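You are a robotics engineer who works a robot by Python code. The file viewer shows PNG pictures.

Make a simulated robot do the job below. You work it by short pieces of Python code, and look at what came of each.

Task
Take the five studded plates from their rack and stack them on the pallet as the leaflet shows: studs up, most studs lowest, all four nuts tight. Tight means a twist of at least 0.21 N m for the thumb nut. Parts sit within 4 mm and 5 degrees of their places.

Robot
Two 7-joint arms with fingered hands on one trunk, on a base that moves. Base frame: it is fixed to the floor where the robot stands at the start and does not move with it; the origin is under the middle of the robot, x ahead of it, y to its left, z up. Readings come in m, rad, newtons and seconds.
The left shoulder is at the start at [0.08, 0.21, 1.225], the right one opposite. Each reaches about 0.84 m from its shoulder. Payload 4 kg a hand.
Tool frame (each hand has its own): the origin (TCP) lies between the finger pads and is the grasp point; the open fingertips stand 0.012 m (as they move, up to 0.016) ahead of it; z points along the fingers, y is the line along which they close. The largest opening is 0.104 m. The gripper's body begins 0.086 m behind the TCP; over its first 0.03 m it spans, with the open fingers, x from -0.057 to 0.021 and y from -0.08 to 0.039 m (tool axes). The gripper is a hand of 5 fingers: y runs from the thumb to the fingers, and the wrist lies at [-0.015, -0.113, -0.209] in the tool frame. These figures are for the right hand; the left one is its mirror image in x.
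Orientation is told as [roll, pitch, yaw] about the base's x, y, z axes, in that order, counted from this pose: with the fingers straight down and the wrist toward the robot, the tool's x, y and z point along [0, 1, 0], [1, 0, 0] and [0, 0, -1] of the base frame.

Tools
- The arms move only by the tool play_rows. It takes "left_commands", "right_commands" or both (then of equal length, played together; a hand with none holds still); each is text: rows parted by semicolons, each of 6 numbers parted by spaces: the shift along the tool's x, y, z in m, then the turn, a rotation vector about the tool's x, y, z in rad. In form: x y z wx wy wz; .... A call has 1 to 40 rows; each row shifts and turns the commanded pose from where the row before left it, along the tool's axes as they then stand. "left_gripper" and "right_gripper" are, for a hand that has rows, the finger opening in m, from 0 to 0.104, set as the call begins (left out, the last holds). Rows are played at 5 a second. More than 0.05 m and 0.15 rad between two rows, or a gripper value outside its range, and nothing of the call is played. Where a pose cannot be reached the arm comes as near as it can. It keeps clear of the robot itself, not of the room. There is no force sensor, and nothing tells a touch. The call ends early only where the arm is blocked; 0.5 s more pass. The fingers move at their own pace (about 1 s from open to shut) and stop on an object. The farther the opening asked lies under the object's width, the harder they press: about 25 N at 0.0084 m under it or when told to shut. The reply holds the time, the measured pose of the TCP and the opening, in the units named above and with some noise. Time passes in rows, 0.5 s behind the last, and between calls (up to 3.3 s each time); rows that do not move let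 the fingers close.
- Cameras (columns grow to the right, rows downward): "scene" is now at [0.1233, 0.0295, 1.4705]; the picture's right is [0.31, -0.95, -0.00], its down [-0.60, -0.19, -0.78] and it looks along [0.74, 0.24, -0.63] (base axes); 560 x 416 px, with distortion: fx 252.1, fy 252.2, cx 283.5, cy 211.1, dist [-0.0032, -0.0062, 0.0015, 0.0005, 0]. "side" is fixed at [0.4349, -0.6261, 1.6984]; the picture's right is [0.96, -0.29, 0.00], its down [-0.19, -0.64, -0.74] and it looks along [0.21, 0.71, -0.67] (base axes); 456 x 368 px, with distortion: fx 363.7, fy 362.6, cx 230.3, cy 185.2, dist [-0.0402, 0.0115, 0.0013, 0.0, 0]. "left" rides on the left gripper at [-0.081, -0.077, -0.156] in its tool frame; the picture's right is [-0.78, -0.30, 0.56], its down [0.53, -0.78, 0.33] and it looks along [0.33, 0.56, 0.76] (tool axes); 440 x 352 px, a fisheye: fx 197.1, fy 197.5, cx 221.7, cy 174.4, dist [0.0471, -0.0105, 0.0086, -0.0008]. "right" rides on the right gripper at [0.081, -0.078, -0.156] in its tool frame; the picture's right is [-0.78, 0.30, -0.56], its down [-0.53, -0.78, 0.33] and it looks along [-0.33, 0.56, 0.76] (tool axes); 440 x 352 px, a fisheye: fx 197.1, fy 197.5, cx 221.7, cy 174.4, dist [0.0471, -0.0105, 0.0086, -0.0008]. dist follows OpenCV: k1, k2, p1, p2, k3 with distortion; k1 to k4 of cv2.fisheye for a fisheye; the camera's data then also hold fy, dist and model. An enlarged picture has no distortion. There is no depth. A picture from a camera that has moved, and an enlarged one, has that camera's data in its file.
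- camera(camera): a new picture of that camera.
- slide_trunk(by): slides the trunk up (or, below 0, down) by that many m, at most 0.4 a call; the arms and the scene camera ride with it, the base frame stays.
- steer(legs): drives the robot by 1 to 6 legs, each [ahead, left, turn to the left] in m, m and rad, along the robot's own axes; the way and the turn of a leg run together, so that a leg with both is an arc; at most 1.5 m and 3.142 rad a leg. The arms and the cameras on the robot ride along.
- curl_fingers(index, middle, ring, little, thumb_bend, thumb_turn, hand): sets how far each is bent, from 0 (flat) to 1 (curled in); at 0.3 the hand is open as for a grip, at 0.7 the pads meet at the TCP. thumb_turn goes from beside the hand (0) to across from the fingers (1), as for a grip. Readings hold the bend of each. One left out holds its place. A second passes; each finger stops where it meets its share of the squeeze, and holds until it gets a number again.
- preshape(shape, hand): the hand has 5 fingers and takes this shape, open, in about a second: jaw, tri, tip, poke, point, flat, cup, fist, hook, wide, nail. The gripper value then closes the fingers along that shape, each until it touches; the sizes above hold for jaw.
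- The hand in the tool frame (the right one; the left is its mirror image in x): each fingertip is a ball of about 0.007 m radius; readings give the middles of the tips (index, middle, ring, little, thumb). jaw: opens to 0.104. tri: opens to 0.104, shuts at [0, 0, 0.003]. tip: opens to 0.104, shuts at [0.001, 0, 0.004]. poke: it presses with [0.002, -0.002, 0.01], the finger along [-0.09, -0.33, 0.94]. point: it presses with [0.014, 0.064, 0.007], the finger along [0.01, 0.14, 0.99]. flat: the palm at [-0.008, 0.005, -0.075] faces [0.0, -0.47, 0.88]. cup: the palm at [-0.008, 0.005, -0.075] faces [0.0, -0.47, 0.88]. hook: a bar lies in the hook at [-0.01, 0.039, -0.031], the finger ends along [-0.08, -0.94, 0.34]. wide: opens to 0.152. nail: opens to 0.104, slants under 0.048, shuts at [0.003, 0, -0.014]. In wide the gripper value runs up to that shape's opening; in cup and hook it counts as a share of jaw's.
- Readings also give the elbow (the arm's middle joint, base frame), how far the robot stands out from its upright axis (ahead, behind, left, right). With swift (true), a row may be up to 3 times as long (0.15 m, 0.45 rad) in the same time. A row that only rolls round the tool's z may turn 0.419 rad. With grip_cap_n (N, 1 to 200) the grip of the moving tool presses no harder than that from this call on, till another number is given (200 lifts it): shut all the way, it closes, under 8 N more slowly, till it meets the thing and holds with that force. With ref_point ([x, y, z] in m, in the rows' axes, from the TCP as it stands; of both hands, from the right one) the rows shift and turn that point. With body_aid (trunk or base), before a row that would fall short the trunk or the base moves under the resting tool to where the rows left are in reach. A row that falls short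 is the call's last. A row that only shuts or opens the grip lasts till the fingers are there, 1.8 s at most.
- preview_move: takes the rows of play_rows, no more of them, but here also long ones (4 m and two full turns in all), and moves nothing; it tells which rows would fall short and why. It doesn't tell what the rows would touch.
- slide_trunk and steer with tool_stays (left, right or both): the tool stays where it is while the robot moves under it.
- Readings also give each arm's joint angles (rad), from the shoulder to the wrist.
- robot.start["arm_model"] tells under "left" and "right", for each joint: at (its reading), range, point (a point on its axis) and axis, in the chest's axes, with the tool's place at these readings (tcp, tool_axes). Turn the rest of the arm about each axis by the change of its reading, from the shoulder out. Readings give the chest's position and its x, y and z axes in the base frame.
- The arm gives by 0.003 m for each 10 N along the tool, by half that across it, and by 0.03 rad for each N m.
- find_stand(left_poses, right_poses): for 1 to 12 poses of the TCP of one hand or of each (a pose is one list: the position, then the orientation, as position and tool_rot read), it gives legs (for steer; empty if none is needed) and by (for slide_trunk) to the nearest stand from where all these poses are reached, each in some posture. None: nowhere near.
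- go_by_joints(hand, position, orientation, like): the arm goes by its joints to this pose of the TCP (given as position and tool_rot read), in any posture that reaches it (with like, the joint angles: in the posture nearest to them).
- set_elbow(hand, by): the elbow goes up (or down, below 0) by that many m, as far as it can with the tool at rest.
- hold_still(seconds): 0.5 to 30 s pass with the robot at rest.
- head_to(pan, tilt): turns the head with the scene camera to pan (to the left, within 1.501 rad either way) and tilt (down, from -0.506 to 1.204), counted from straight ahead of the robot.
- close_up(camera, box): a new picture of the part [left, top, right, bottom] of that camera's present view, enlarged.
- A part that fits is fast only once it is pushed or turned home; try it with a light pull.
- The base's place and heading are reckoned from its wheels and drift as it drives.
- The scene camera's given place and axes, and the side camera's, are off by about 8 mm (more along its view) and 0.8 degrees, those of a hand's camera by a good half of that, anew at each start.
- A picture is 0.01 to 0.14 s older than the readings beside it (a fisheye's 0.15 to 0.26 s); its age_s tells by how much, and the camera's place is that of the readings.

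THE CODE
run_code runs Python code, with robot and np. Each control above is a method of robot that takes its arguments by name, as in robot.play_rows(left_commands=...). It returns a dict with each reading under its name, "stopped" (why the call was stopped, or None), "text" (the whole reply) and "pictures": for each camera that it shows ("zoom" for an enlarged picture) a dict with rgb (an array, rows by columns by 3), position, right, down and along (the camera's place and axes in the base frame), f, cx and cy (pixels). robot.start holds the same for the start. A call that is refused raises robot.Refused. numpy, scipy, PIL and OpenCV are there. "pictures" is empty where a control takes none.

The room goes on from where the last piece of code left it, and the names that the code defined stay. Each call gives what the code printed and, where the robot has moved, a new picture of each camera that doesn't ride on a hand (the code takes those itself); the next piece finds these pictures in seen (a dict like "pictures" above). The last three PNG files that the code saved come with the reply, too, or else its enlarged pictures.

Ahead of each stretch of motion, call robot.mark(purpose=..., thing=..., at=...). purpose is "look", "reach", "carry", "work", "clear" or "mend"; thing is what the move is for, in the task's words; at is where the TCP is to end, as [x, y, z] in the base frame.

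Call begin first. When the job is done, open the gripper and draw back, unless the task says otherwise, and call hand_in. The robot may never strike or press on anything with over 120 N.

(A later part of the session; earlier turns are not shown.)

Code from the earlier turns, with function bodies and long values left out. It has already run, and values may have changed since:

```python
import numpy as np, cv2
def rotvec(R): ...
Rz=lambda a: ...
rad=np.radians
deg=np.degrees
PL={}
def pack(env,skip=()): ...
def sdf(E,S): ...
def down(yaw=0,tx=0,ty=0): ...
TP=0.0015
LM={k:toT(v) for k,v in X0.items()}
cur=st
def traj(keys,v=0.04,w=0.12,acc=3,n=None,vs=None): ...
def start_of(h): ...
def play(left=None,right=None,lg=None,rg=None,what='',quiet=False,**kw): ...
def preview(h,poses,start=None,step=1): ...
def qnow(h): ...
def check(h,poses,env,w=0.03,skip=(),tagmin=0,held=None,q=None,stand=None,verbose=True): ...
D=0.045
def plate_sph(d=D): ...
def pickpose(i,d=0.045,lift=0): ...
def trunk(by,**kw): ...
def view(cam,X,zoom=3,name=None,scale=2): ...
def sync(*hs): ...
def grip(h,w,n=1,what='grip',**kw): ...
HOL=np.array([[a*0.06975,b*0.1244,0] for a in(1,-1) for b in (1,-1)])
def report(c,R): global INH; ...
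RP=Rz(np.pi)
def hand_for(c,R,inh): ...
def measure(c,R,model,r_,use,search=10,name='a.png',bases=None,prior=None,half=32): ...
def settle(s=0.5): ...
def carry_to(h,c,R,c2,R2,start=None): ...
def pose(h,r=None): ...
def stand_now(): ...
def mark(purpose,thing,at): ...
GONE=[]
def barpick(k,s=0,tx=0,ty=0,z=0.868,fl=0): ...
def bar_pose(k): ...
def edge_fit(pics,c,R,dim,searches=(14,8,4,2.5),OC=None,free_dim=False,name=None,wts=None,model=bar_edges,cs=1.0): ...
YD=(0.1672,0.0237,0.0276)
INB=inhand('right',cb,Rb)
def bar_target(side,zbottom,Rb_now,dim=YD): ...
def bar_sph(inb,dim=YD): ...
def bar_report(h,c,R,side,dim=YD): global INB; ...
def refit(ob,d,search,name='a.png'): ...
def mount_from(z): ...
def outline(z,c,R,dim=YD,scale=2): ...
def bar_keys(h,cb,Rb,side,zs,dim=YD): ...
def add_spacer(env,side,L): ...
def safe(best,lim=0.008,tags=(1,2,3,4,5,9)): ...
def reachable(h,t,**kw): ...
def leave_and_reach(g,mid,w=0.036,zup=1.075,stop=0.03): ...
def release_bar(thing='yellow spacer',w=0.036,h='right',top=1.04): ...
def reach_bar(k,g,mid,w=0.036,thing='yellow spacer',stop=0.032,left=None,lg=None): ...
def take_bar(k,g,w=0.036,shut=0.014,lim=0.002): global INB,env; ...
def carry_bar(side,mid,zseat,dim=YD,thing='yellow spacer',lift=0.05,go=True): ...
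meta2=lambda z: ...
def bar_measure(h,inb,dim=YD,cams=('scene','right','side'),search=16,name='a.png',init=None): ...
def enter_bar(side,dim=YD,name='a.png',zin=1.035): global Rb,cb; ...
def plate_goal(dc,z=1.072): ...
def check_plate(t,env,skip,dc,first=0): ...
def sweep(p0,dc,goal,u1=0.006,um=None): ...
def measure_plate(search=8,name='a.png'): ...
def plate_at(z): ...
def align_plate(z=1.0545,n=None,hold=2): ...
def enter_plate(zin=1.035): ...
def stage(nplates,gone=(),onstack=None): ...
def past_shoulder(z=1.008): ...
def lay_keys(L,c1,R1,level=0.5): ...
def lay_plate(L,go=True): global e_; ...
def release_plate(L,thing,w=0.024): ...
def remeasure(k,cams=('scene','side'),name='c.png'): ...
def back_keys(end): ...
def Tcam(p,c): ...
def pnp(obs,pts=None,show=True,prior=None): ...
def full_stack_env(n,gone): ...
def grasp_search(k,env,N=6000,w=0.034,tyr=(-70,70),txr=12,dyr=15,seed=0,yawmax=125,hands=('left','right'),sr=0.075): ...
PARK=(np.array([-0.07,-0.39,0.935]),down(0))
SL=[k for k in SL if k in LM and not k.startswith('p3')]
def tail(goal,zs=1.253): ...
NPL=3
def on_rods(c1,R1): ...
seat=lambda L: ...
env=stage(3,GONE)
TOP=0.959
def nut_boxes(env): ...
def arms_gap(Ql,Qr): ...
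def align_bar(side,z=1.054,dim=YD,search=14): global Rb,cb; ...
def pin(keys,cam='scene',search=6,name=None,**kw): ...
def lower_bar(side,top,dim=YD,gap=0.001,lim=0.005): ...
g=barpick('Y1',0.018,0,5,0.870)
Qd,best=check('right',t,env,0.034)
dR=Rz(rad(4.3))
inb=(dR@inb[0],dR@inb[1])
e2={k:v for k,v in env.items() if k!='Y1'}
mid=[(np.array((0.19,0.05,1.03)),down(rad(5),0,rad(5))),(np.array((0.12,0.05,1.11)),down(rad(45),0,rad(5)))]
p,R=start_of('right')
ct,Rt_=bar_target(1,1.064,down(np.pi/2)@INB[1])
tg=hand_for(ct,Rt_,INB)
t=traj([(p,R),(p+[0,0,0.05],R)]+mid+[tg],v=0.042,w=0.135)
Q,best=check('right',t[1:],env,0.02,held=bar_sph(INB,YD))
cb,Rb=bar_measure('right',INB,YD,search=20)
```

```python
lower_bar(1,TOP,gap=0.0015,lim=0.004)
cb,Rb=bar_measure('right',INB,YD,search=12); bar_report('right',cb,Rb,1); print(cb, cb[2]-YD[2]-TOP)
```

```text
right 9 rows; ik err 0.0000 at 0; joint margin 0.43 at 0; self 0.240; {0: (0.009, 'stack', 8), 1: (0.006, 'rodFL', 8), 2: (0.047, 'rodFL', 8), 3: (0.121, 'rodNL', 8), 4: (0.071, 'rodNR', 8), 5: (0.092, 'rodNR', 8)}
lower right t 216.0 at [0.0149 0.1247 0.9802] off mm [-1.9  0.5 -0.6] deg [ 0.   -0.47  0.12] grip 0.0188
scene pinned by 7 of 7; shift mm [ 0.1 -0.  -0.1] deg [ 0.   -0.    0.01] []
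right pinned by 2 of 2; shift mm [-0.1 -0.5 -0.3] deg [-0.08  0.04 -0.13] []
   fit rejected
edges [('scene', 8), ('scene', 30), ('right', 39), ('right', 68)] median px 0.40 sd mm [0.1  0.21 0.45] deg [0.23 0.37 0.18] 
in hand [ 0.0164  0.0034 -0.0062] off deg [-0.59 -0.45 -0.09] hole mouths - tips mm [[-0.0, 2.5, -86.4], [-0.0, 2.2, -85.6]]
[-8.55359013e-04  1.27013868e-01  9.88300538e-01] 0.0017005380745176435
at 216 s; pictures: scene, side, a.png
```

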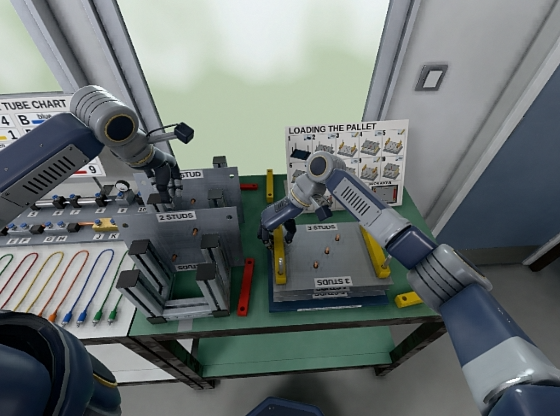

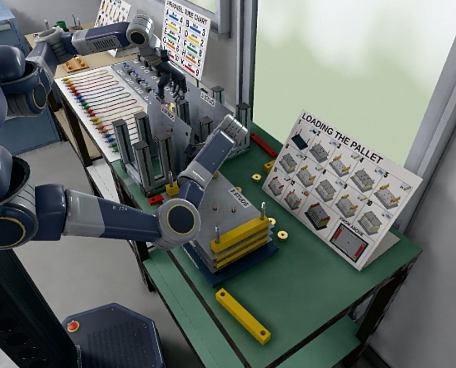

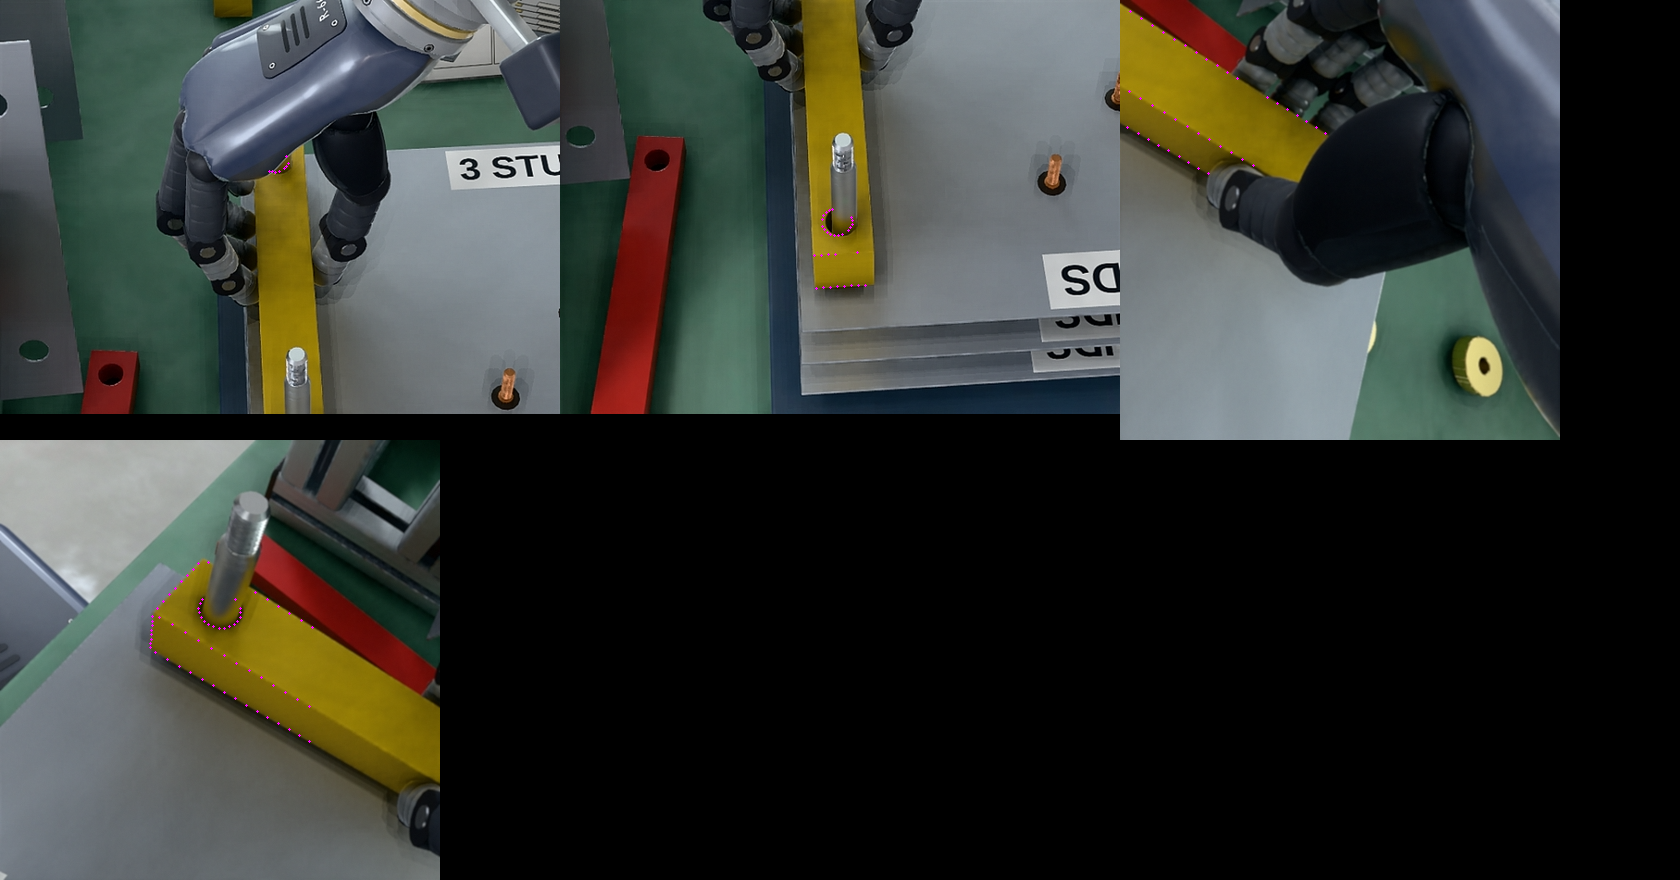

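```python
p,R=start_of('right'); p1=p+[0.0005,-0.0015,-0.0015]
up=np.array([p1[0],p1[1],1.075])
play(right=[(p1,R)],what='seat')
mark('clear','yellow spacer',up)
add_spacer(env,1,2)
t=[(p1,R)]*2+traj([(p1,R),(p1+[0,0,0.06],R),(np.array([0.012,0.10,1.095]),down(rad(85),0,rad(3))),(np.array([-0.01,-0.12,1.11]),down(rad(50))),(np.array([-0.055,-0.33,1.04]),down(rad(12))),PARK],v=0.042,w=0.135,acc=2.5)
Q,best=check('right',t,env,0.036); reachable('right',t)
gp=pickpose(2,D); print(gp[0],pose('left')[0]); sync('left')
tl=traj([start_of('left'),gp],v=0.016,acc=2)
Ql,bl=check('left',tl,env,0.04); reachable('left',tl)
print(len(t),len(tl),arms_gap(Ql,Q).min())
```

```text
seat right t 216.6 at [0.0166 0.1245 0.98  ] off mm [-0.7  1.8  0.7] deg [ 0.12 -0.47  0.01] grip 0.0188
right 22 rows; ik err 0.0000 at 4; joint margin 0.45 at 4; self 0.236; {0: (0.004, 'sp12', 2), 1: (0.005, 'rodFL', 0), 2: (0.046, 'rodFL', 0), 3: (0.121, 'rodNL', 0), 4: (0.068, 'rodNR', 0), 5: (0.088, 'rodNR', 0)}
[0.0432045  0.36557842 1.04123044] [0.0641025  0.36411383 1.1167    ]
left 7 rows; ik err 0.0000 at 0; joint margin 0.51 at 0; self 0.313; {0: (0.004, 'studs2', 6), 1: (0.02, 'plate2', 6), 2: (0.068, 'plate2', 6), 3: (0.129, 'plate2', 6), 4: (0.153, 'plate2', 6), 5: (0.194, 'post01', 6)}
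22 7 0.12
at 217 s; pictures: scene, side
```

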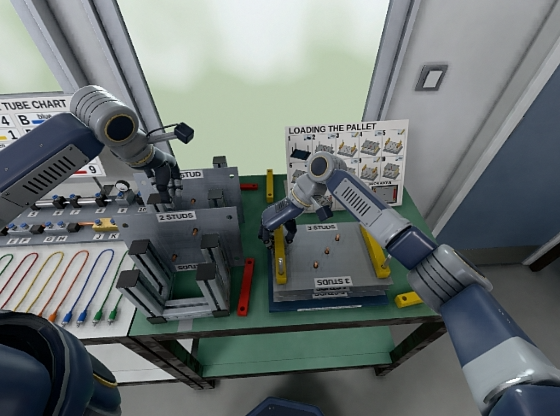

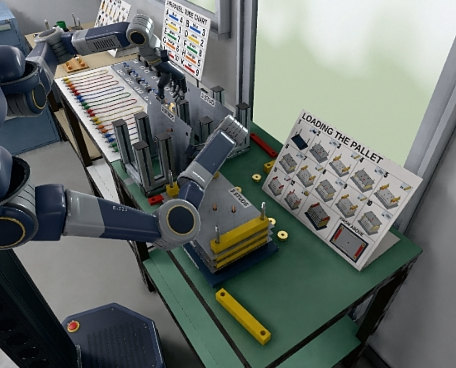

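```python
release_bar(top=1.075)
t=traj([start_of('right'),(np.array([0.008,0.06,1.10]),down(rad(80),0,rad(3))),(np.array([-0.01,-0.12,1.11]),down(rad(50))),(np.array([-0.055,-0.33,1.04]),down(rad(12))),PARK],v=0.044,w=0.14,acc=2.5)
Q,best=check('right',t,env,0.036); safe(best); reachable('right',t)
sync('left'); tl=traj([start_of('left'),gp],v=0.016,acc=2)
tl=[start_of('left')]*(len(t)-len(tl))+tl
mark('reach','plate with 2 studs',gp[0])
play(left=tl,right=t,what='to plate 2')
grip('left',0)
bs=pin(SL)
c1,R1=measure(*PL[2],HOL,0.0065,{'scene':[0,1,2,3],'side':[0,1,2,3]},10,bases={'scene':bs},half=48,name='a.png'); report(c1,R1)
print(PL[2][0], deg(rotvec(R1@PL[2][1].T)))
```

```text
right 8 rows; ik err 0.0000 at 7; joint margin 0.42 at 7; self 0.236; {0: (0.004, 'sp12', 2), 1: (0.005, 'rodFL', 0), 2: (0.046, 'rodFL', 0), 3: (0.121, 'rodNL', 0), 4: (0.068, 'rodNR', 0), 5: (0.088, 'rodNR', 0)}
release right t 219.5 at [0.0151 0.1235 1.0754] off mm [-2.3  0.8  0.4] deg [ 0.11 -0.35  0.01] grip 0.0346
right 17 rows; ik err 0.0000 at 0; joint margin 0.40 at 0; self 0.254; {0: (0.032, 'rodFL', 0), 1: (0.063, 'rodFL', 0), 2: (0.137, 'rodFL', 0), 3: (0.181, 'rodNR', 16), 4: (0.116, 'rodNR', 0), 5: (0.111, 'rodNR', 0)}
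to plate 2 left t 224.0 at [0.043  0.3671 1.0417] off mm [-0.2  1.5  0.5] deg [-0.    0.07  0.09] grip 0.0398
to plate 2 right t 224.0 at [-0.0715 -0.3886  0.9363] off mm [-1.5  1.4  1.3] deg [-0.06 -0.46  0.1 ] grip 0.0346
grip left t 226.1 at [0.0433 0.3679 1.0412] off mm [ 0.1  2.3 -0. ] deg [-0.    0.07  0.09] grip 0.0
[0.68, 0.7, 0.7, 0.71, 0.7, 1.0] [[-0.0056, 0.0055, 0.0051], [0.0113, 0.0071, 0.004], [0.0274, 0.0066, -0.0002], [0.0419, 0.0058, -0.012], [-0.0005, -0.0071, 0.0032]]
scene pinned by 9 of 9; shift mm [ 0.1  0.2 -0. ] deg [-0.    0.01  0.  ] []
res px [1.2 2.1 2.4 1.2 0.6 1.8 1.6 2.6]
plate centre [0.0308 0.368  0.9881] in hand [0.0007 0.0006 0.0546] turned in hand deg [-1.03  0.06  0.56] TCP on plate [ 0.0546 -0.0006 -0.0004]
[0.03008932 0.36802671 0.98830362] [-0.03586717 -0.96630028 -0.47295102]
at 226 s; pictures: scene, side
```

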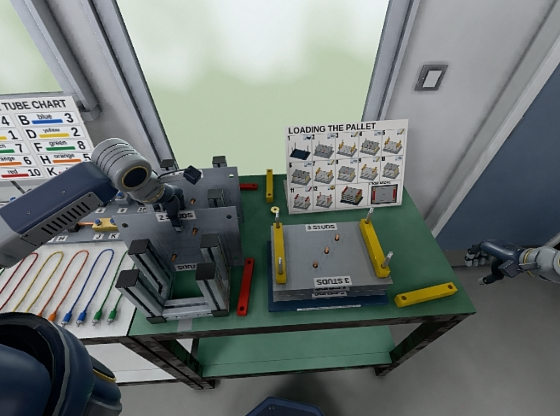

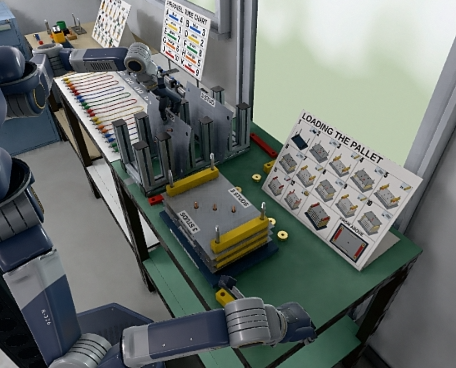

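```python
dc=0.0546; goal,inh_exp=plate_goal(dc,1.074); print(goal[0])
p0,R0_=start_of('left'); st=stand_now()
for dz in (0.0,0.04):
  for u1,um in ((0.012,0.05),(0.02,0.055)):
    s0=(p0+[0,0,dz],R0_); K=sweep(p0,dc,goal,u1,um)
    t=traj([s0]+K,v=0.042,w=0.135)
    stand=(st[0],st[1],st[2],st[3]+dz)
    Q,best=check('left',t,env,0.0,skip=('plate2','studs2'),stand=stand)
    cp=check_plate(t,env,('plate2','studs2'),dc); print(dz,u1,len(t),cp[:14],min(cp[14:]))
print(preview('left',traj([(p0,R0_)]+sweep(p0,dc,goal,0.012,0.05),v=0.042,w=0.135))['text'][:600])
print({k:(v[0].round(3).tolist(),v[2].round(3).tolist()) for k,v in env.items()})
```

```text
[-0.05484407  0.00333438  1.07306181]
left 38 rows; ik err 0.0000 at 23; joint margin 0.04 at 25; self 0.072; {0: (0.018, 'post21', 0), 1: (0.036, 'post21', 0), 2: (0.118, 'post11', 0), 3: (0.156, 'rodNL', 37), 4: (0.167, 'rodNL', 37), 5: (0.193, 'post01', 0)}
0.0 0.012 38 [(-0.004, 'post2-1'), (-0.003, 'post2-1'), (-0.003, 'post2-1'), (-0.003, 'post2-1'), (-0.004, 'post2-1'), (0.02, 'post2-1'), (0.045, 'post21'), (0.047, 'post21'), (0.048, 'post2-1'), (0.048, 'post2-1'), (0.048, 'post2-1'), (0.049, 'post2-1'), (0.053, 'post2-1'), (0.056, 'rodFL')] (0.018, 'rodFL')
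left 38 rows; ik err 0.0000 at 23; joint margin 0.04 at 25; self 0.072; {0: (0.018, 'post21', 0), 1: (0.036, 'post21', 0), 2: (0.118, 'post11', 0), 3: (0.156, 'rodNL', 37), 4: (0.167, 'rodNL', 37), 5: (0.193, 'post01', 0)}
0.0 0.02 38 [(-0.004, 'post2-1'), (-0.005, 'post2-1'), (-0.006, 'post2-1'), (-0.008, 'post2-1'), (-0.01, 'post2-1'), (0.019, 'post21'), (0.044, 'post21'), (0.047, 'post21'), (0.048, 'post2-1'), (0.048, 'post2-1'), (0.048, 'post2-1'), (0.049, 'post2-1'), (0.054, 'post3-1'), (0.055, 'rodFL')] (0.018, 'rodFL')
left 37 rows; ik err 0.0000 at 23; joint margin 0.10 at 24; self 0.072; {0: (0.048, 'post21', 0), 1: (0.051, 'stack', 36), 2: (0.121, 'stack', 36), 3: (0.156, 'rodNL', 36), 4: (0.17, 'rodNL', 36), 5: (0.21, 'rodNL', 36)}
0.04 0.012 37 [(0.001, 'post2-1'), (0.001, 'post2-1'), (-0.002, 'post2-1'), (-0.003, 'post2-1'), (0.019, 'post2-1'), (0.045, 'post2-1'), (0.047, 'post21'), (0.048, 'post2-1'), (0.048, 'post2-1'), (0.048, 'post2-1'), (0.049, 'post2-1'), (0.053, 'post2-1'), (0.056, 'rodFL'), (0.052, 'rodFL')] (0.018, 'rodFL')
left 37 rows; ik err 0.0000 at 23; joint margin 0.10 at 24; self 0.072; {0: (0.048, 'post21', 0), 1: (0.051, 'stack', 36), 2: (0.121, 'stack', 36), 3: (0.156, 'rodNL', 36), 4: (0.17, 'rodNL', 36), 5: (0.21, 'rodNL', 36)}
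0.04 0.02 37 [(0.001, 'post2-1'), (-0.002, 'post2-1'), (-0.005, 'post2-1'), (-0.009, 'post2-1'), (0.018, 'post21'), (0.044, 'post21'), (0.047, 'post21'), (0.048, 'post2-1'), (0.048, 'post2-1'), (0.048, 'post2-1'), (0.049, 'post2-1'), (0.054, 'post3-1'), (0.055, 'rodFL'), (0.052, 'rodFL')] (0.018, 'rodFL')
every row is in reach
left fingertips at the last pose, as now bent (base frame): [[0.55, 0.074, 1.07], [0.554, 0.058, 1.067], [0.555, 0.04, 1.064], [0.547, 0.024, 1.06], [0.546, 0.066, 1.081]]
{'table': ([0.162, 0.06, 0.811], [0.306, 0.453, 0.04]), 'table2': ([0.162, 1.0, 0.831], [0.306, 0.487, 0.06]), 'wall': ([0.62, 0.3, 1.2], [0.1, 1.5, 1.2]), 'pallet': ([0.0, 0.0, 0.86], [0.112, 0.16, 0.01]), 'railL': ([0.0, 0.124, 0.884], [0.088, 0.014, 0.014]), 'rodNL': ([-0.07, 0.124, 0.972], [0.005, 0.005, 0.075]), 'rodFL': ([0.07, 0.124, 0.972], [0.005, 0.005, 0.075]), 'railR': ([0.0, -0.124, 0.884], [0.088, 0.014, 0.014]), 'rodNR': ([-0.07, -0.124, 0.972], [0.005, 0.005, 0.075]), 'rodFR': ([0.07, -0.124, 0.972], [0.005, 0.005, 0.075]), 'plate1': ([0.189, 0.375, 0.988], [0.1, 0.144, 0.001]), 'studs1': ([0.18, 0.374, 0.99], [0.045, 0.039, 0.009]), 'plate2': ([0.03, 0.368, 0.988], [0.1, 0.144, 0.001]), 'studs2': ([0.021, 0.368, 0.99], [0.045, 0.039, 0.009]), 'post0-1': ([-0.09, 0.284, 0.949], [0.018, 0.018, 0.098]), 'post01': ([-0.096, 0.443, 0.949], [0.018, 0.018, 0.098]), 'post1-1': ([-0.01, 0.287, 0.949], [0.018, 0.018, 0.098]), 'post11': ([-0.017, 0.447, 0.949], [0.018, 0.018, 0.098]), 'post2-1': ([0.07, 0.29, 0.949], [0.018, 0.018, 0.098]), 'post21': ([0.063, 0.45, 0.949], [0.018, 0.018, 0.098]), 'post3-1': ([0.149, 0.294, 0.949], [0.018, 0.018, 0.098]), 'post31': ([0.143, 0.454, 0.949], [0.018, 0.018, 0.098]), 'post4-1': ([0.229, 0.297, 0.949], [0.018, 0.018, 0.098]), 'post41':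 ([0.222, 0.457, 0.949], [0.018, 0.018, 0.098]), 'post5-1': ([0.309, 0.3, 0.949], [0.018, 0.018, 0.098]), 'post51': ([0.302, 0.46, 0.949], [0.018, 0.018, 0.098]), 'rackbase': ([0.112, 0.372, 0.871], [0.228, 0.1, 0.02]), 'leaflet': ([0.316, -0.129, 0.982], [0.15, 0.212, 0.004]), 'leafback': ([0.39, -0.122, 0.92], [0.04, 0.21, 0.07]), 'Y0': ([0.384, 0.143, 0.865], [0.084, 0.012, 0.014]), 'Y7': ([-0.095, -0.268, 0.865], [0.084, 0.012, 0.014]), 'R1': ([-0.031, 0.221, 0.858], [0.084, 0.012, 0.007]), 'R2': ([0.39, 0.276, 0.858], [0.084, 0.012, 0.007]), 'stack': ([-0.002, 0.0, 0.929], [0.1, 0.144, 0.031]), 'stud_0': ([-0.002, 0.0, 0.968], [0.003, 0.003, 0.009]), 'stud_1': ([0.038, 0.036, 0.968], [0.003, 0.003, 0.009]), 'stud_2': ([0.038, -0.036, 0.968], [0.003, 0.003, 0.009]), 'stud_3': ([-0.042, 0.036, 0.968], [0.003, 0.003, 0.009]), 'stud_4': ([-0.042, -0.036, 0.968], [0.003, 0.003, 0.009]), 'N1_0': ([0.154, 0.112, 0.859], [0.015, 0.008, 0.008]), 'N1_1': ([0.154, 0.112, 0.859], [0.015, 0.008, 0.008]), 'N1_2': ([0.154, 0.112, 0.859], [0.015, 0.008, 0.008]), 'N2_0': ([0.248, 0.127, 0.859], [0.015, 0.008, 0.008]), 'N2_1': ([0.248, 0.127, 0.859], [0.015, 0.008, 0.008]), 'N2_2': ([0.248, 0.127, 0.859], [0.015, 0.008, 0.008]), 'N3_0': ([0.157, -0.064, 0.859], [0.015, 0.008, 0.008]), 'N3_1': ([0.157, -0.064, 0.859], [0.015, 0.008, 0.008]), 'N3_2': ([0.157, -0.064, 0.859], [0.015, 0.008, 0.008]), 'N4_0': ([0.153, -0.126, 0.859], [0.015, 0.008, 0.008]), 'N4_1': ([0.153, -0.126, 0.859], [0.015, 0.008, 0.008]), 'N4_2': ([0.153, -0.126, 0.859], [0.015, 0.008, 0.008]), 'sp-12': ([0.0, -0.124, 0.973], [0.084, 0.012, 0.014]), 'sp12': ([0.0, 0.124, 0.973], [0.084, 0.012, 0.014])}
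at 226 s; pictures: scene, side
```

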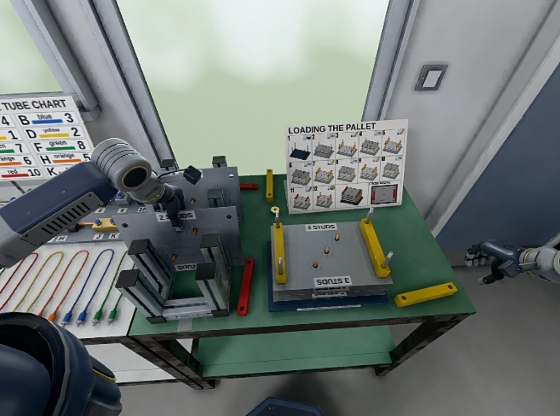

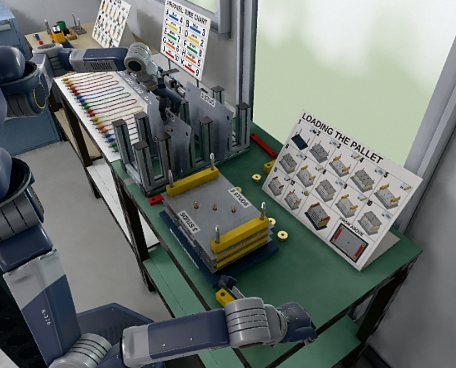

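```python
dz=0.04
for u1 in (-0.002,0.002,0.005):
    s0=(p0+[0,0,dz],R0_); K=sweep(p0,dc,goal,u1,0.05)
    t=traj([s0]+K,v=0.042,w=0.135)
    cp=check_plate(t,env,('plate2','studs2'),dc); print(dz,u1,len(t),cp[:7],min(cp[7:]))
    # rigid plate (no droop)
    E=pack(env,('plate2','studs2')); gsp=plate_sph(0.0995-dc); o=[]
    for p,R in [s0]+t[:6]:
        S=gsp.copy(); S[:,:3]=S[:,:3]@R.T+p; d=sdf(E,S).min(0); o.append((round(d.min(),3),E[0][d.argmin()]))
    print(o)
```

```text
0.04 -0.002 37 [(0.002, 'post2-1'), (0.004, 'post2-1'), (0.006, 'post2-1'), (0.008, 'post2-1'), (0.023, 'post2-1'), (0.048, 'post2-1'), (0.049, 'post21')] (0.018, 'rodFL')
[(np.float64(-0.001), 'post1-1'), (np.float64(-0.0), 'post11'), (np.float64(0.003), 'post11'), (np.float64(0.007), 'post11'), (np.float64(0.011), 'post11'), (np.float64(0.025), 'post1-1'), (np.float64(0.047), 'post1-1')]
0.04 0.002 37 [(0.002, 'post2-1'), (0.003, 'post2-1'), (0.003, 'post2-1'), (0.005, 'post2-1'), (0.021, 'post2-1'), (0.047, 'post2-1'), (0.048, 'post21')] (0.018, 'rodFL')
[(np.float64(-0.001), 'post1-1'), (np.float64(0.0), 'post11'), (np.float64(0.004), 'post11'), (np.float64(0.009), 'post11'), (np.float64(0.015), 'post11'), (np.float64(0.027), 'post1-1'), (np.float64(0.048), 'post1-1')]
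0.04 0.005 37 [(0.002, 'post2-1'), (0.002, 'post2-1'), (0.002, 'post2-1'), (0.002, 'post2-1'), (0.02, 'post2-1'), (0.046, 'post2-1'), (0.048, 'post21')] (0.018, 'rodFL')
[(np.float64(-0.001), 'post1-1'), (np.float64(0.0), 'post11'), (np.float64(0.004), 'post11'), (np.float64(0.011), 'post11'), (np.float64(0.017), 'post11'), (np.float64(0.029), 'post1-1'), (np.float64(0.049), 'post1-1')]
at 226 s; pictures: none, as the robot has not moved
```

```python
mark('carry','plate with 2 studs',goal[0]-[0,0,1.074-seat(3)])
trunk(0.04); sync()
p1,R1_=start_of('left'); print(p1-p0)
t=traj([(p1,R1_)]+sweep(p0,dc,goal,0.002,0.05),v=0.042,w=0.135)
Q,best=check('left',t,env,0.0,skip=('plate2','studs2')); safe(best); reachable('left',t)
play(left=t+[t[-1]]*2,what='sweep')
INH=inh_exp; NPL+=1
for k in ('p2TR','p2TL'): LM.pop(k,None)
c1,R1=measure_plate(32)
```

```text
trunk [-0.4774  0.1448 -0.2327  1.3149]
[0.00223383 0.00212132 0.03916956]
left 37 rows; ik err 0.0000 at 23; joint margin 0.10 at 24; self 0.071; {0: (0.046, 'post21', 0), 1: (0.051, 'stack', 36), 2: (0.121, 'stack', 36), 3: (0.156, 'rodNL', 36), 4: (0.17, 'rodNL', 36), 5: (0.211, 'rodNL', 36)}
sweep left t 235.8 at [-0.0549  0.0011  1.0739] off mm [-0.  -2.2  0.8] deg [0.26 0.04 0.09] grip 0.0
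scene pinned by 2 of 2; shift mm [ 0.   0.1 -0. ] deg [ 0.01 -0.   -0.01] []
res px [0.2 0.5 0.3 0.1 0.5 0.2]
plate centre [ 6.000e-04 -1.000e-03  1.077e+00] in hand [0.0004 0.0152 0.0535] turned in hand deg [-1.753e+01  1.000e-02 -3.040e+00] TCP on plate [ 0.0555 -0.     -0.0016]
plate off level/yaw deg [ 1.86 -1.52 -2.04]
holes - rod tips mm [[-3.2, 2.3, 24.4], [5.6, 1.5, 32.7], [-3.3, -2.8, 27.9], [5.5, -3.6, 36.0]]
at 236 s; pictures: scene, side, a.png
```

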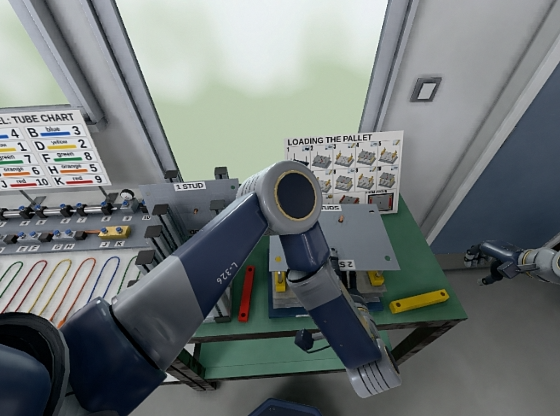

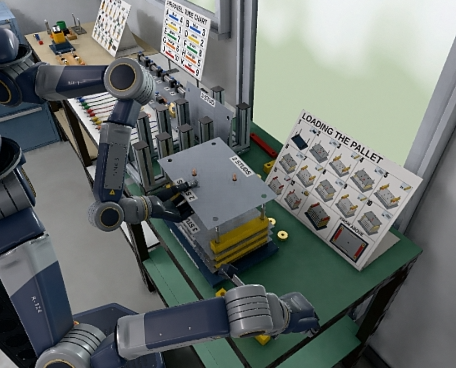

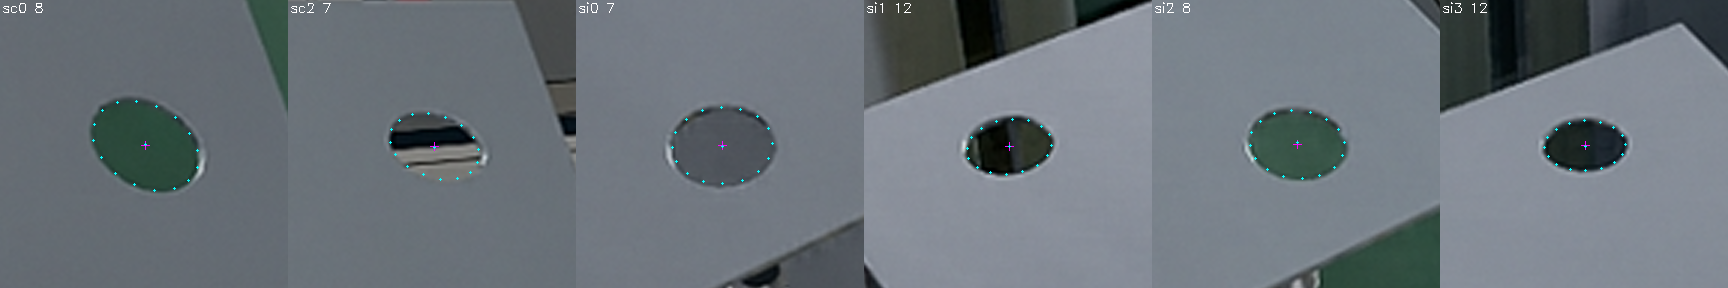

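```python
align_plate(1.056)
c1,R1=measure_plate(10)
```

```text
align left t 237.9 at [-5.6100e-02 -1.0000e-04  1.0545e+00] off mm [ 0.1 -2.   1. ] deg [0.13 0.07 0.05] grip 0.0
scene pinned by 2 of 2; shift mm [0.  0.1 0. ] deg [ 0.01 -0.   -0.01] []
res px [0.2 0.8 0.3 0.3 0.2 0.3]
plate centre [-6.0000e-04  4.0000e-04  1.0562e+00] in hand [-0.0001  0.015   0.0534] turned in hand deg [-17.48  -0.21  -2.48] TCP on plate [ 0.0555  0.0002 -0.0017]
plate off level/yaw deg [ 0.39 -0.04  0.28]
holes - rod tips mm [[0.6, 0.6, 8.7], [-0.6, 0.1, 10.5], [0.5, 1.2, 8.7], [-0.6, 0.8, 10.3]]
at 238 s; pictures: scene, side, a.png
```

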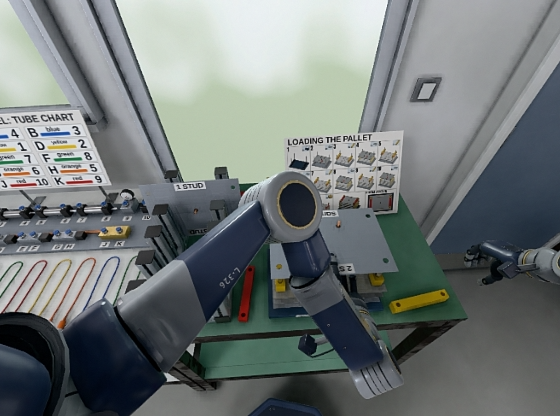

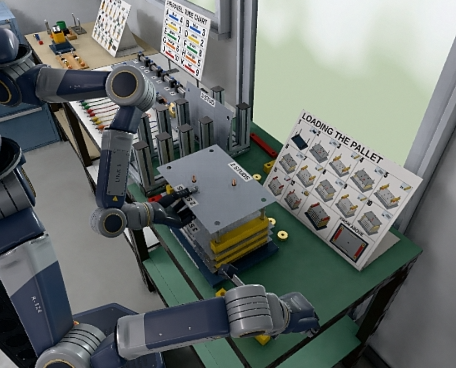

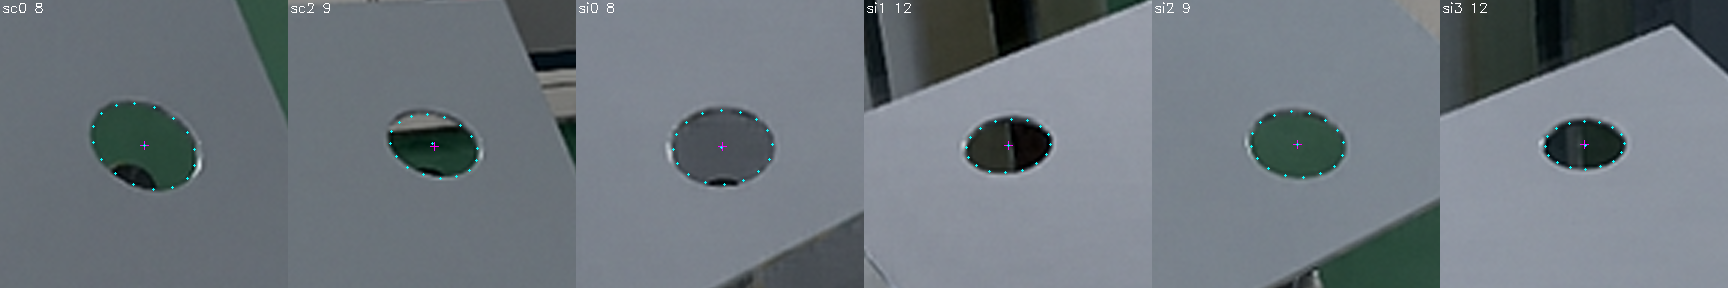

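```python
enter_plate()
c1,R1=measure_plate(8)
```

```text
enter left t 239.4 at [-5.5400e-02  7.0000e-04  1.0328e+00] off mm [ 0.8 -0.8  0.5] deg [ 0.07  0.25 -0.14] grip 0.0
scene pinned by 3 of 3; shift mm [-0.   0.1 -0. ] deg [0.   0.01 0.01] []
res px [0.4 0.5 0.8 0.8 0.1 0.4]
plate centre [-6.0000e-04 -8.0000e-04  1.0343e+00] in hand [0.0014 0.0148 0.0528] turned in hand deg [-17.65   0.16  -2.42] TCP on plate [ 0.0548 -0.001  -0.0019]
plate off level/yaw deg [ 0.06  0.36 -0.54]
holes - rod tips mm [[-1.2, 0.4, -12.0], [1.1, -0.1, -11.7], [-1.3, -1.0, -13.0], [1.2, -1.5, -12.8]]
at 239 s; pictures: scene, side, a.png
```

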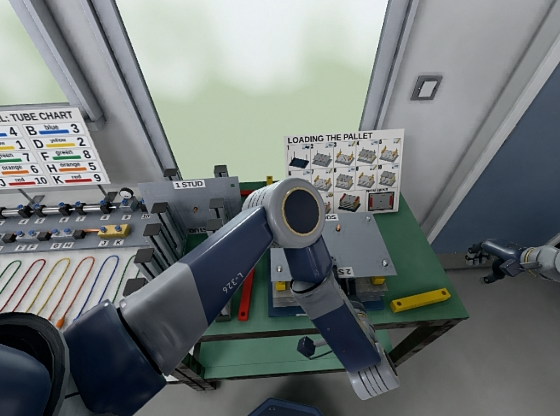

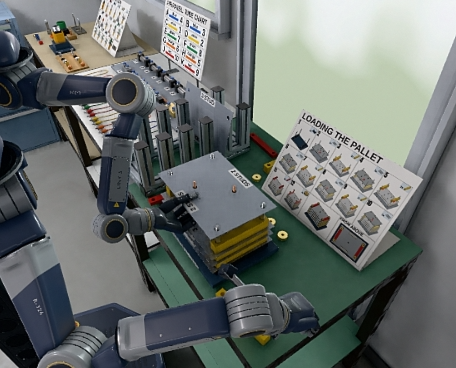

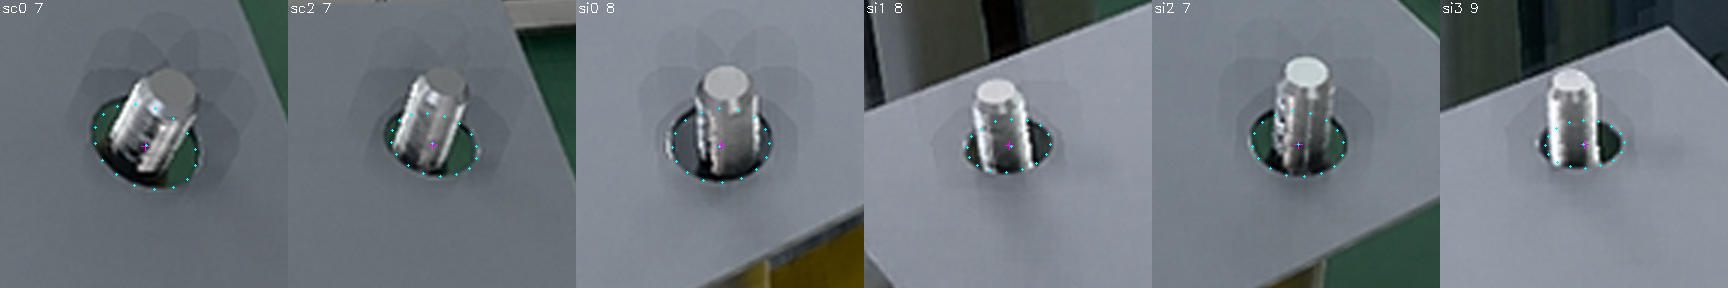

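```python
on_rods(c1,R1)
env=stage(NPL,GONE,NPL-1); nut_boxes(env); add_spacer(env,1,2); add_spacer(env,-1,2)
e=pose('left')[0]-start_of('left')[0]
for z in (1.026,1.023,1.02):
    b_=carry_to('left',c1,R1,plate_at(z),RP); print(z,end=' '); check('left',[(b_[0]+e,b_[1])],env,0.0)
past_shoulder(1.023)
c1,R1=measure_plate(8)
t=lay_plate(3,go=False)
```

```text
1.026 left 1 rows; ik err 0.0000 at 0; joint margin 0.19 at 0; self 0.076; {0: (0.022, 'stack', 0), 1: (0.009, 'stack', 0), 2: (0.089, 'stack', 0), 3: (0.151, 'stack', 0), 4: (0.152, 'rodNL', 0), 5: (0.185, 'rodNL', 0)}
1.023 left 1 rows; ik err 0.0000 at 0; joint margin 0.18 at 0; self 0.076; {0: (0.019, 'stack', 0), 1: (0.006, 'stack', 0), 2: (0.087, 'stack', 0), 3: (0.149, 'stack', 0), 4: (0.151, 'rodNL', 0), 5: (0.183, 'rodNL', 0)}
1.02 left 1 rows; ik err 0.0000 at 0; joint margin 0.18 at 0; self 0.076; {0: (0.016, 'stack', 0), 1: (0.003, 'stack', 0), 2: (0.085, 'stack', 0), 3: (0.148, 'stack', 0), 4: (0.149, 'rodNL', 0), 5: (0.181, 'rodNL', 0)}
lower left t 240.6 at [-0.056   0.0013  1.0227] off mm [ 0.2 -0.5  2. ] deg [0.13 0.13 0.05] grip 0.0
scene pinned by 3 of 3; shift mm [ 0.   0.1 -0.1] deg [0.   0.01 0.  ] []
res px [0.6 0.4 0.2 0.6 0.6 0.2]
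plate centre [-6.0000e-04  7.0000e-04  1.0229e+00] in hand [0.001  0.0166 0.0529] turned in hand deg [-17.83  -0.03  -2.41] TCP on plate [ 0.0554 -0.0007 -0.0003]
plate off level/yaw deg [0.07 0.19 0.17]
holes - rod tips mm [[0.4, 1.1, -23.7], [-0.3, 0.5, -23.3], [0.3, 1.4, -24.3], [-0.3, 0.9, -24.0]]
left 10 rows; ik err 0.0000 at 0; joint margin 0.19 at 0; self 0.075; {0: (0.012, 'stack', 9), 1: (0.006, 'stack', 3), 2: (0.089, 'stack', 0), 3: (0.133, 'rodNL', 9), 4: (0.138, 'rodNL', 9), 5: (0.173, 'post0-1', 9)}
at 241 s; pictures: scene, side, a.png
```

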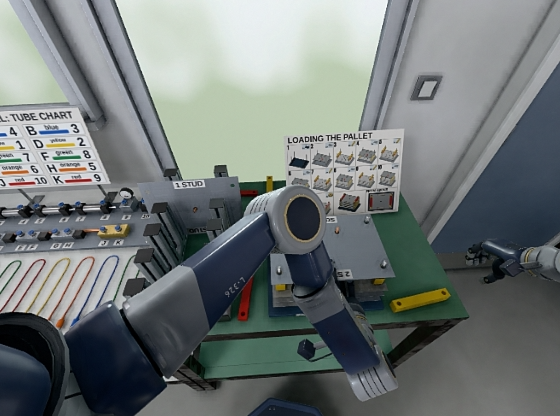

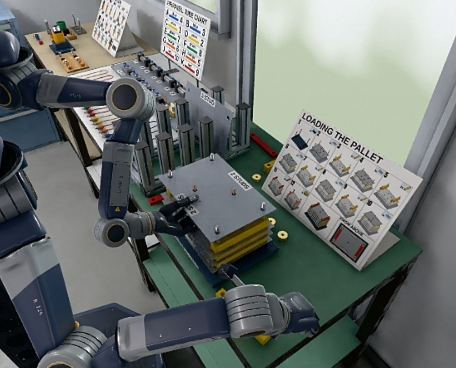

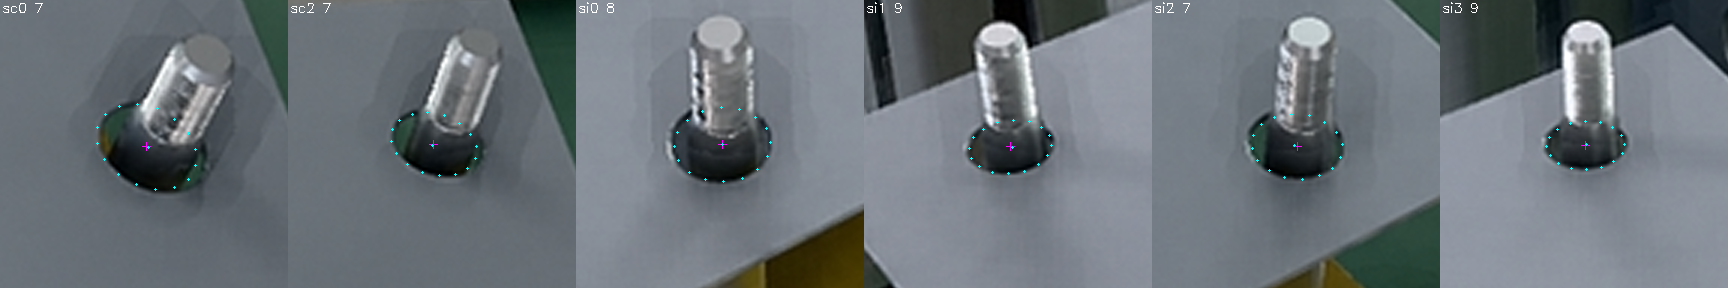

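```python
lay_plate(3)
c,R=measure(plate_at(seat(3)+TP+0.004),RP,HOL,0.0065,{'side':[0,1,2,3],'scene':[0,2]},14,half=48,name='a.png'); print((c+HOL@R.T).round(4), seat(3)+TP)
view('side',np.array([-0.03,0,seat(3)]),3,'b.png')
```

```text
left 10 rows; ik err 0.0000 at 0; joint margin 0.19 at 0; self 0.075; {0: (0.012, 'stack', 9), 1: (0.006, 'stack', 3), 2: (0.089, 'stack', 0), 3: (0.133, 'rodNL', 9), 4: (0.138, 'rodNL', 9), 5: (0.173, 'post0-1', 9)}
lay left t 242.9 at [-0.0569 -0.0014  0.9991] off mm [-0.2 -2.2  2.3] deg [ 0.47 -0.67 -0.11] grip 0.0
res px [0.  0.1 0.2 0.1 0.1 0.1]
[[-0.0704 -0.1255  1.0011]
 [-0.0718  0.1233  1.0016]
 [ 0.0686 -0.1247  0.9892]
 [ 0.0672  0.1241  0.9898]] 0.9888
at 243 s; pictures: scene, side, a.png, b.png
```

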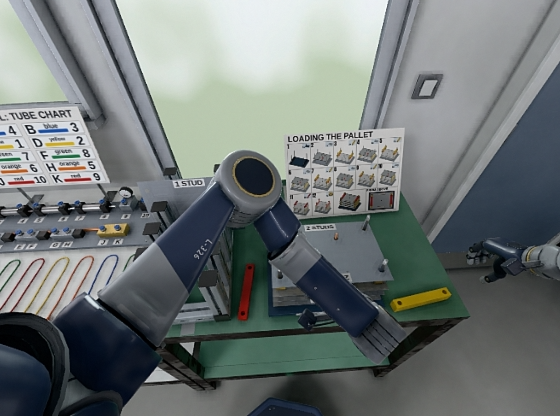

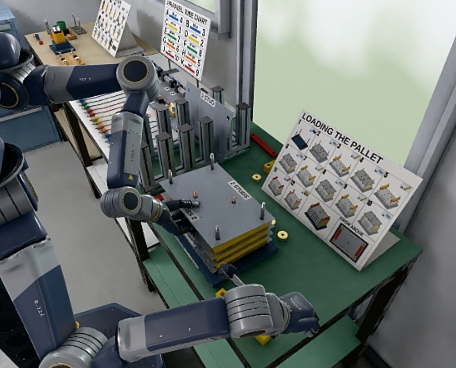

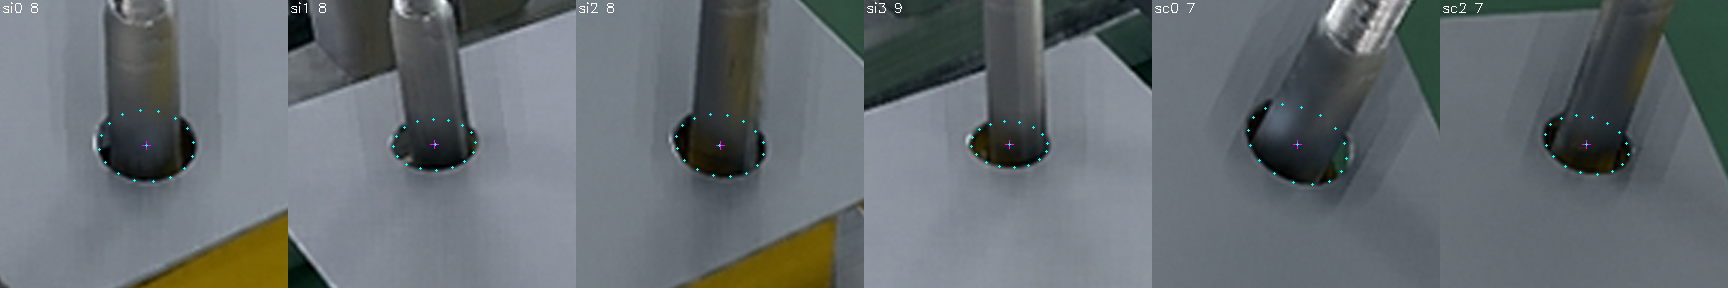

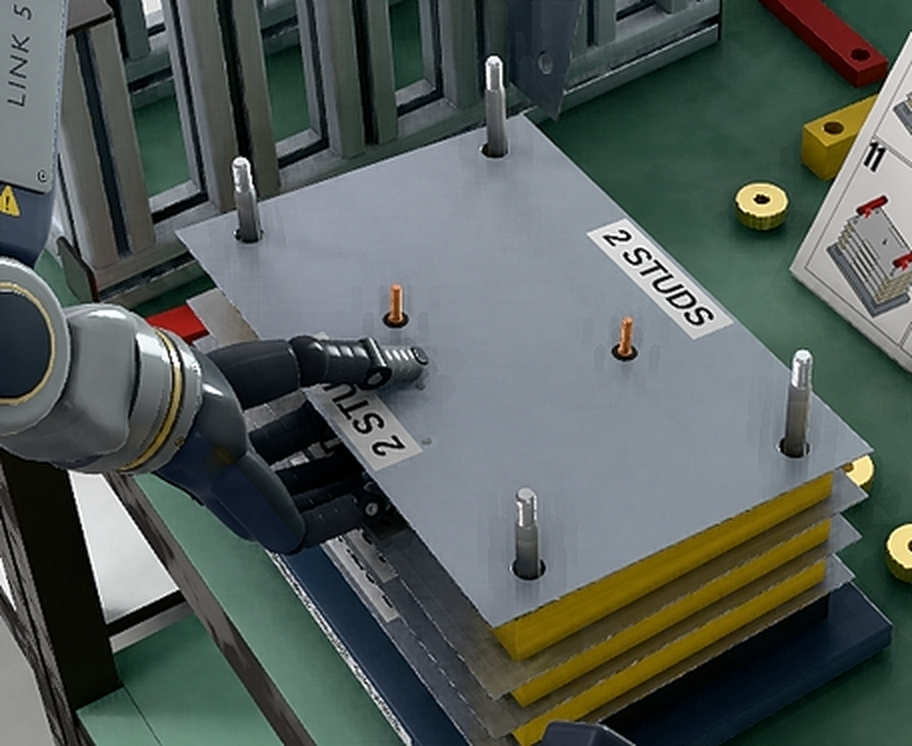

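```python
release_plate(3,'plate with 2 studs',0.025)
```

```text
left 10 rows; ik err 0.0000 at 9; joint margin 0.26 at 9; self 0.041; {0: (0.004, 'stack', 3), 1: (0.002, 'stack', 1), 2: (0.101, 'stack', 1), 3: (0.132, 'rodNL', 1), 4: (0.147, 'rodNL', 4), 5: (0.164, 'rodNL', 8)}
release left t 246.9 at [-1.386e-01 -9.000e-04  1.002e+00] off mm [-1.9 -1.7  1.2] deg [ 0.06 -0.23  0.17] grip 0.0268
res px [0.6 0.3 0.8 0.2 0.1 0.4]
[[-0.0726 -0.1253  0.9882]
 [-0.0724  0.1235  0.9884]
 [ 0.0669 -0.1253  0.9885]
 [ 0.0671  0.1235  0.9887]]
at 247 s; pictures: scene, side, b.png, a.png
```

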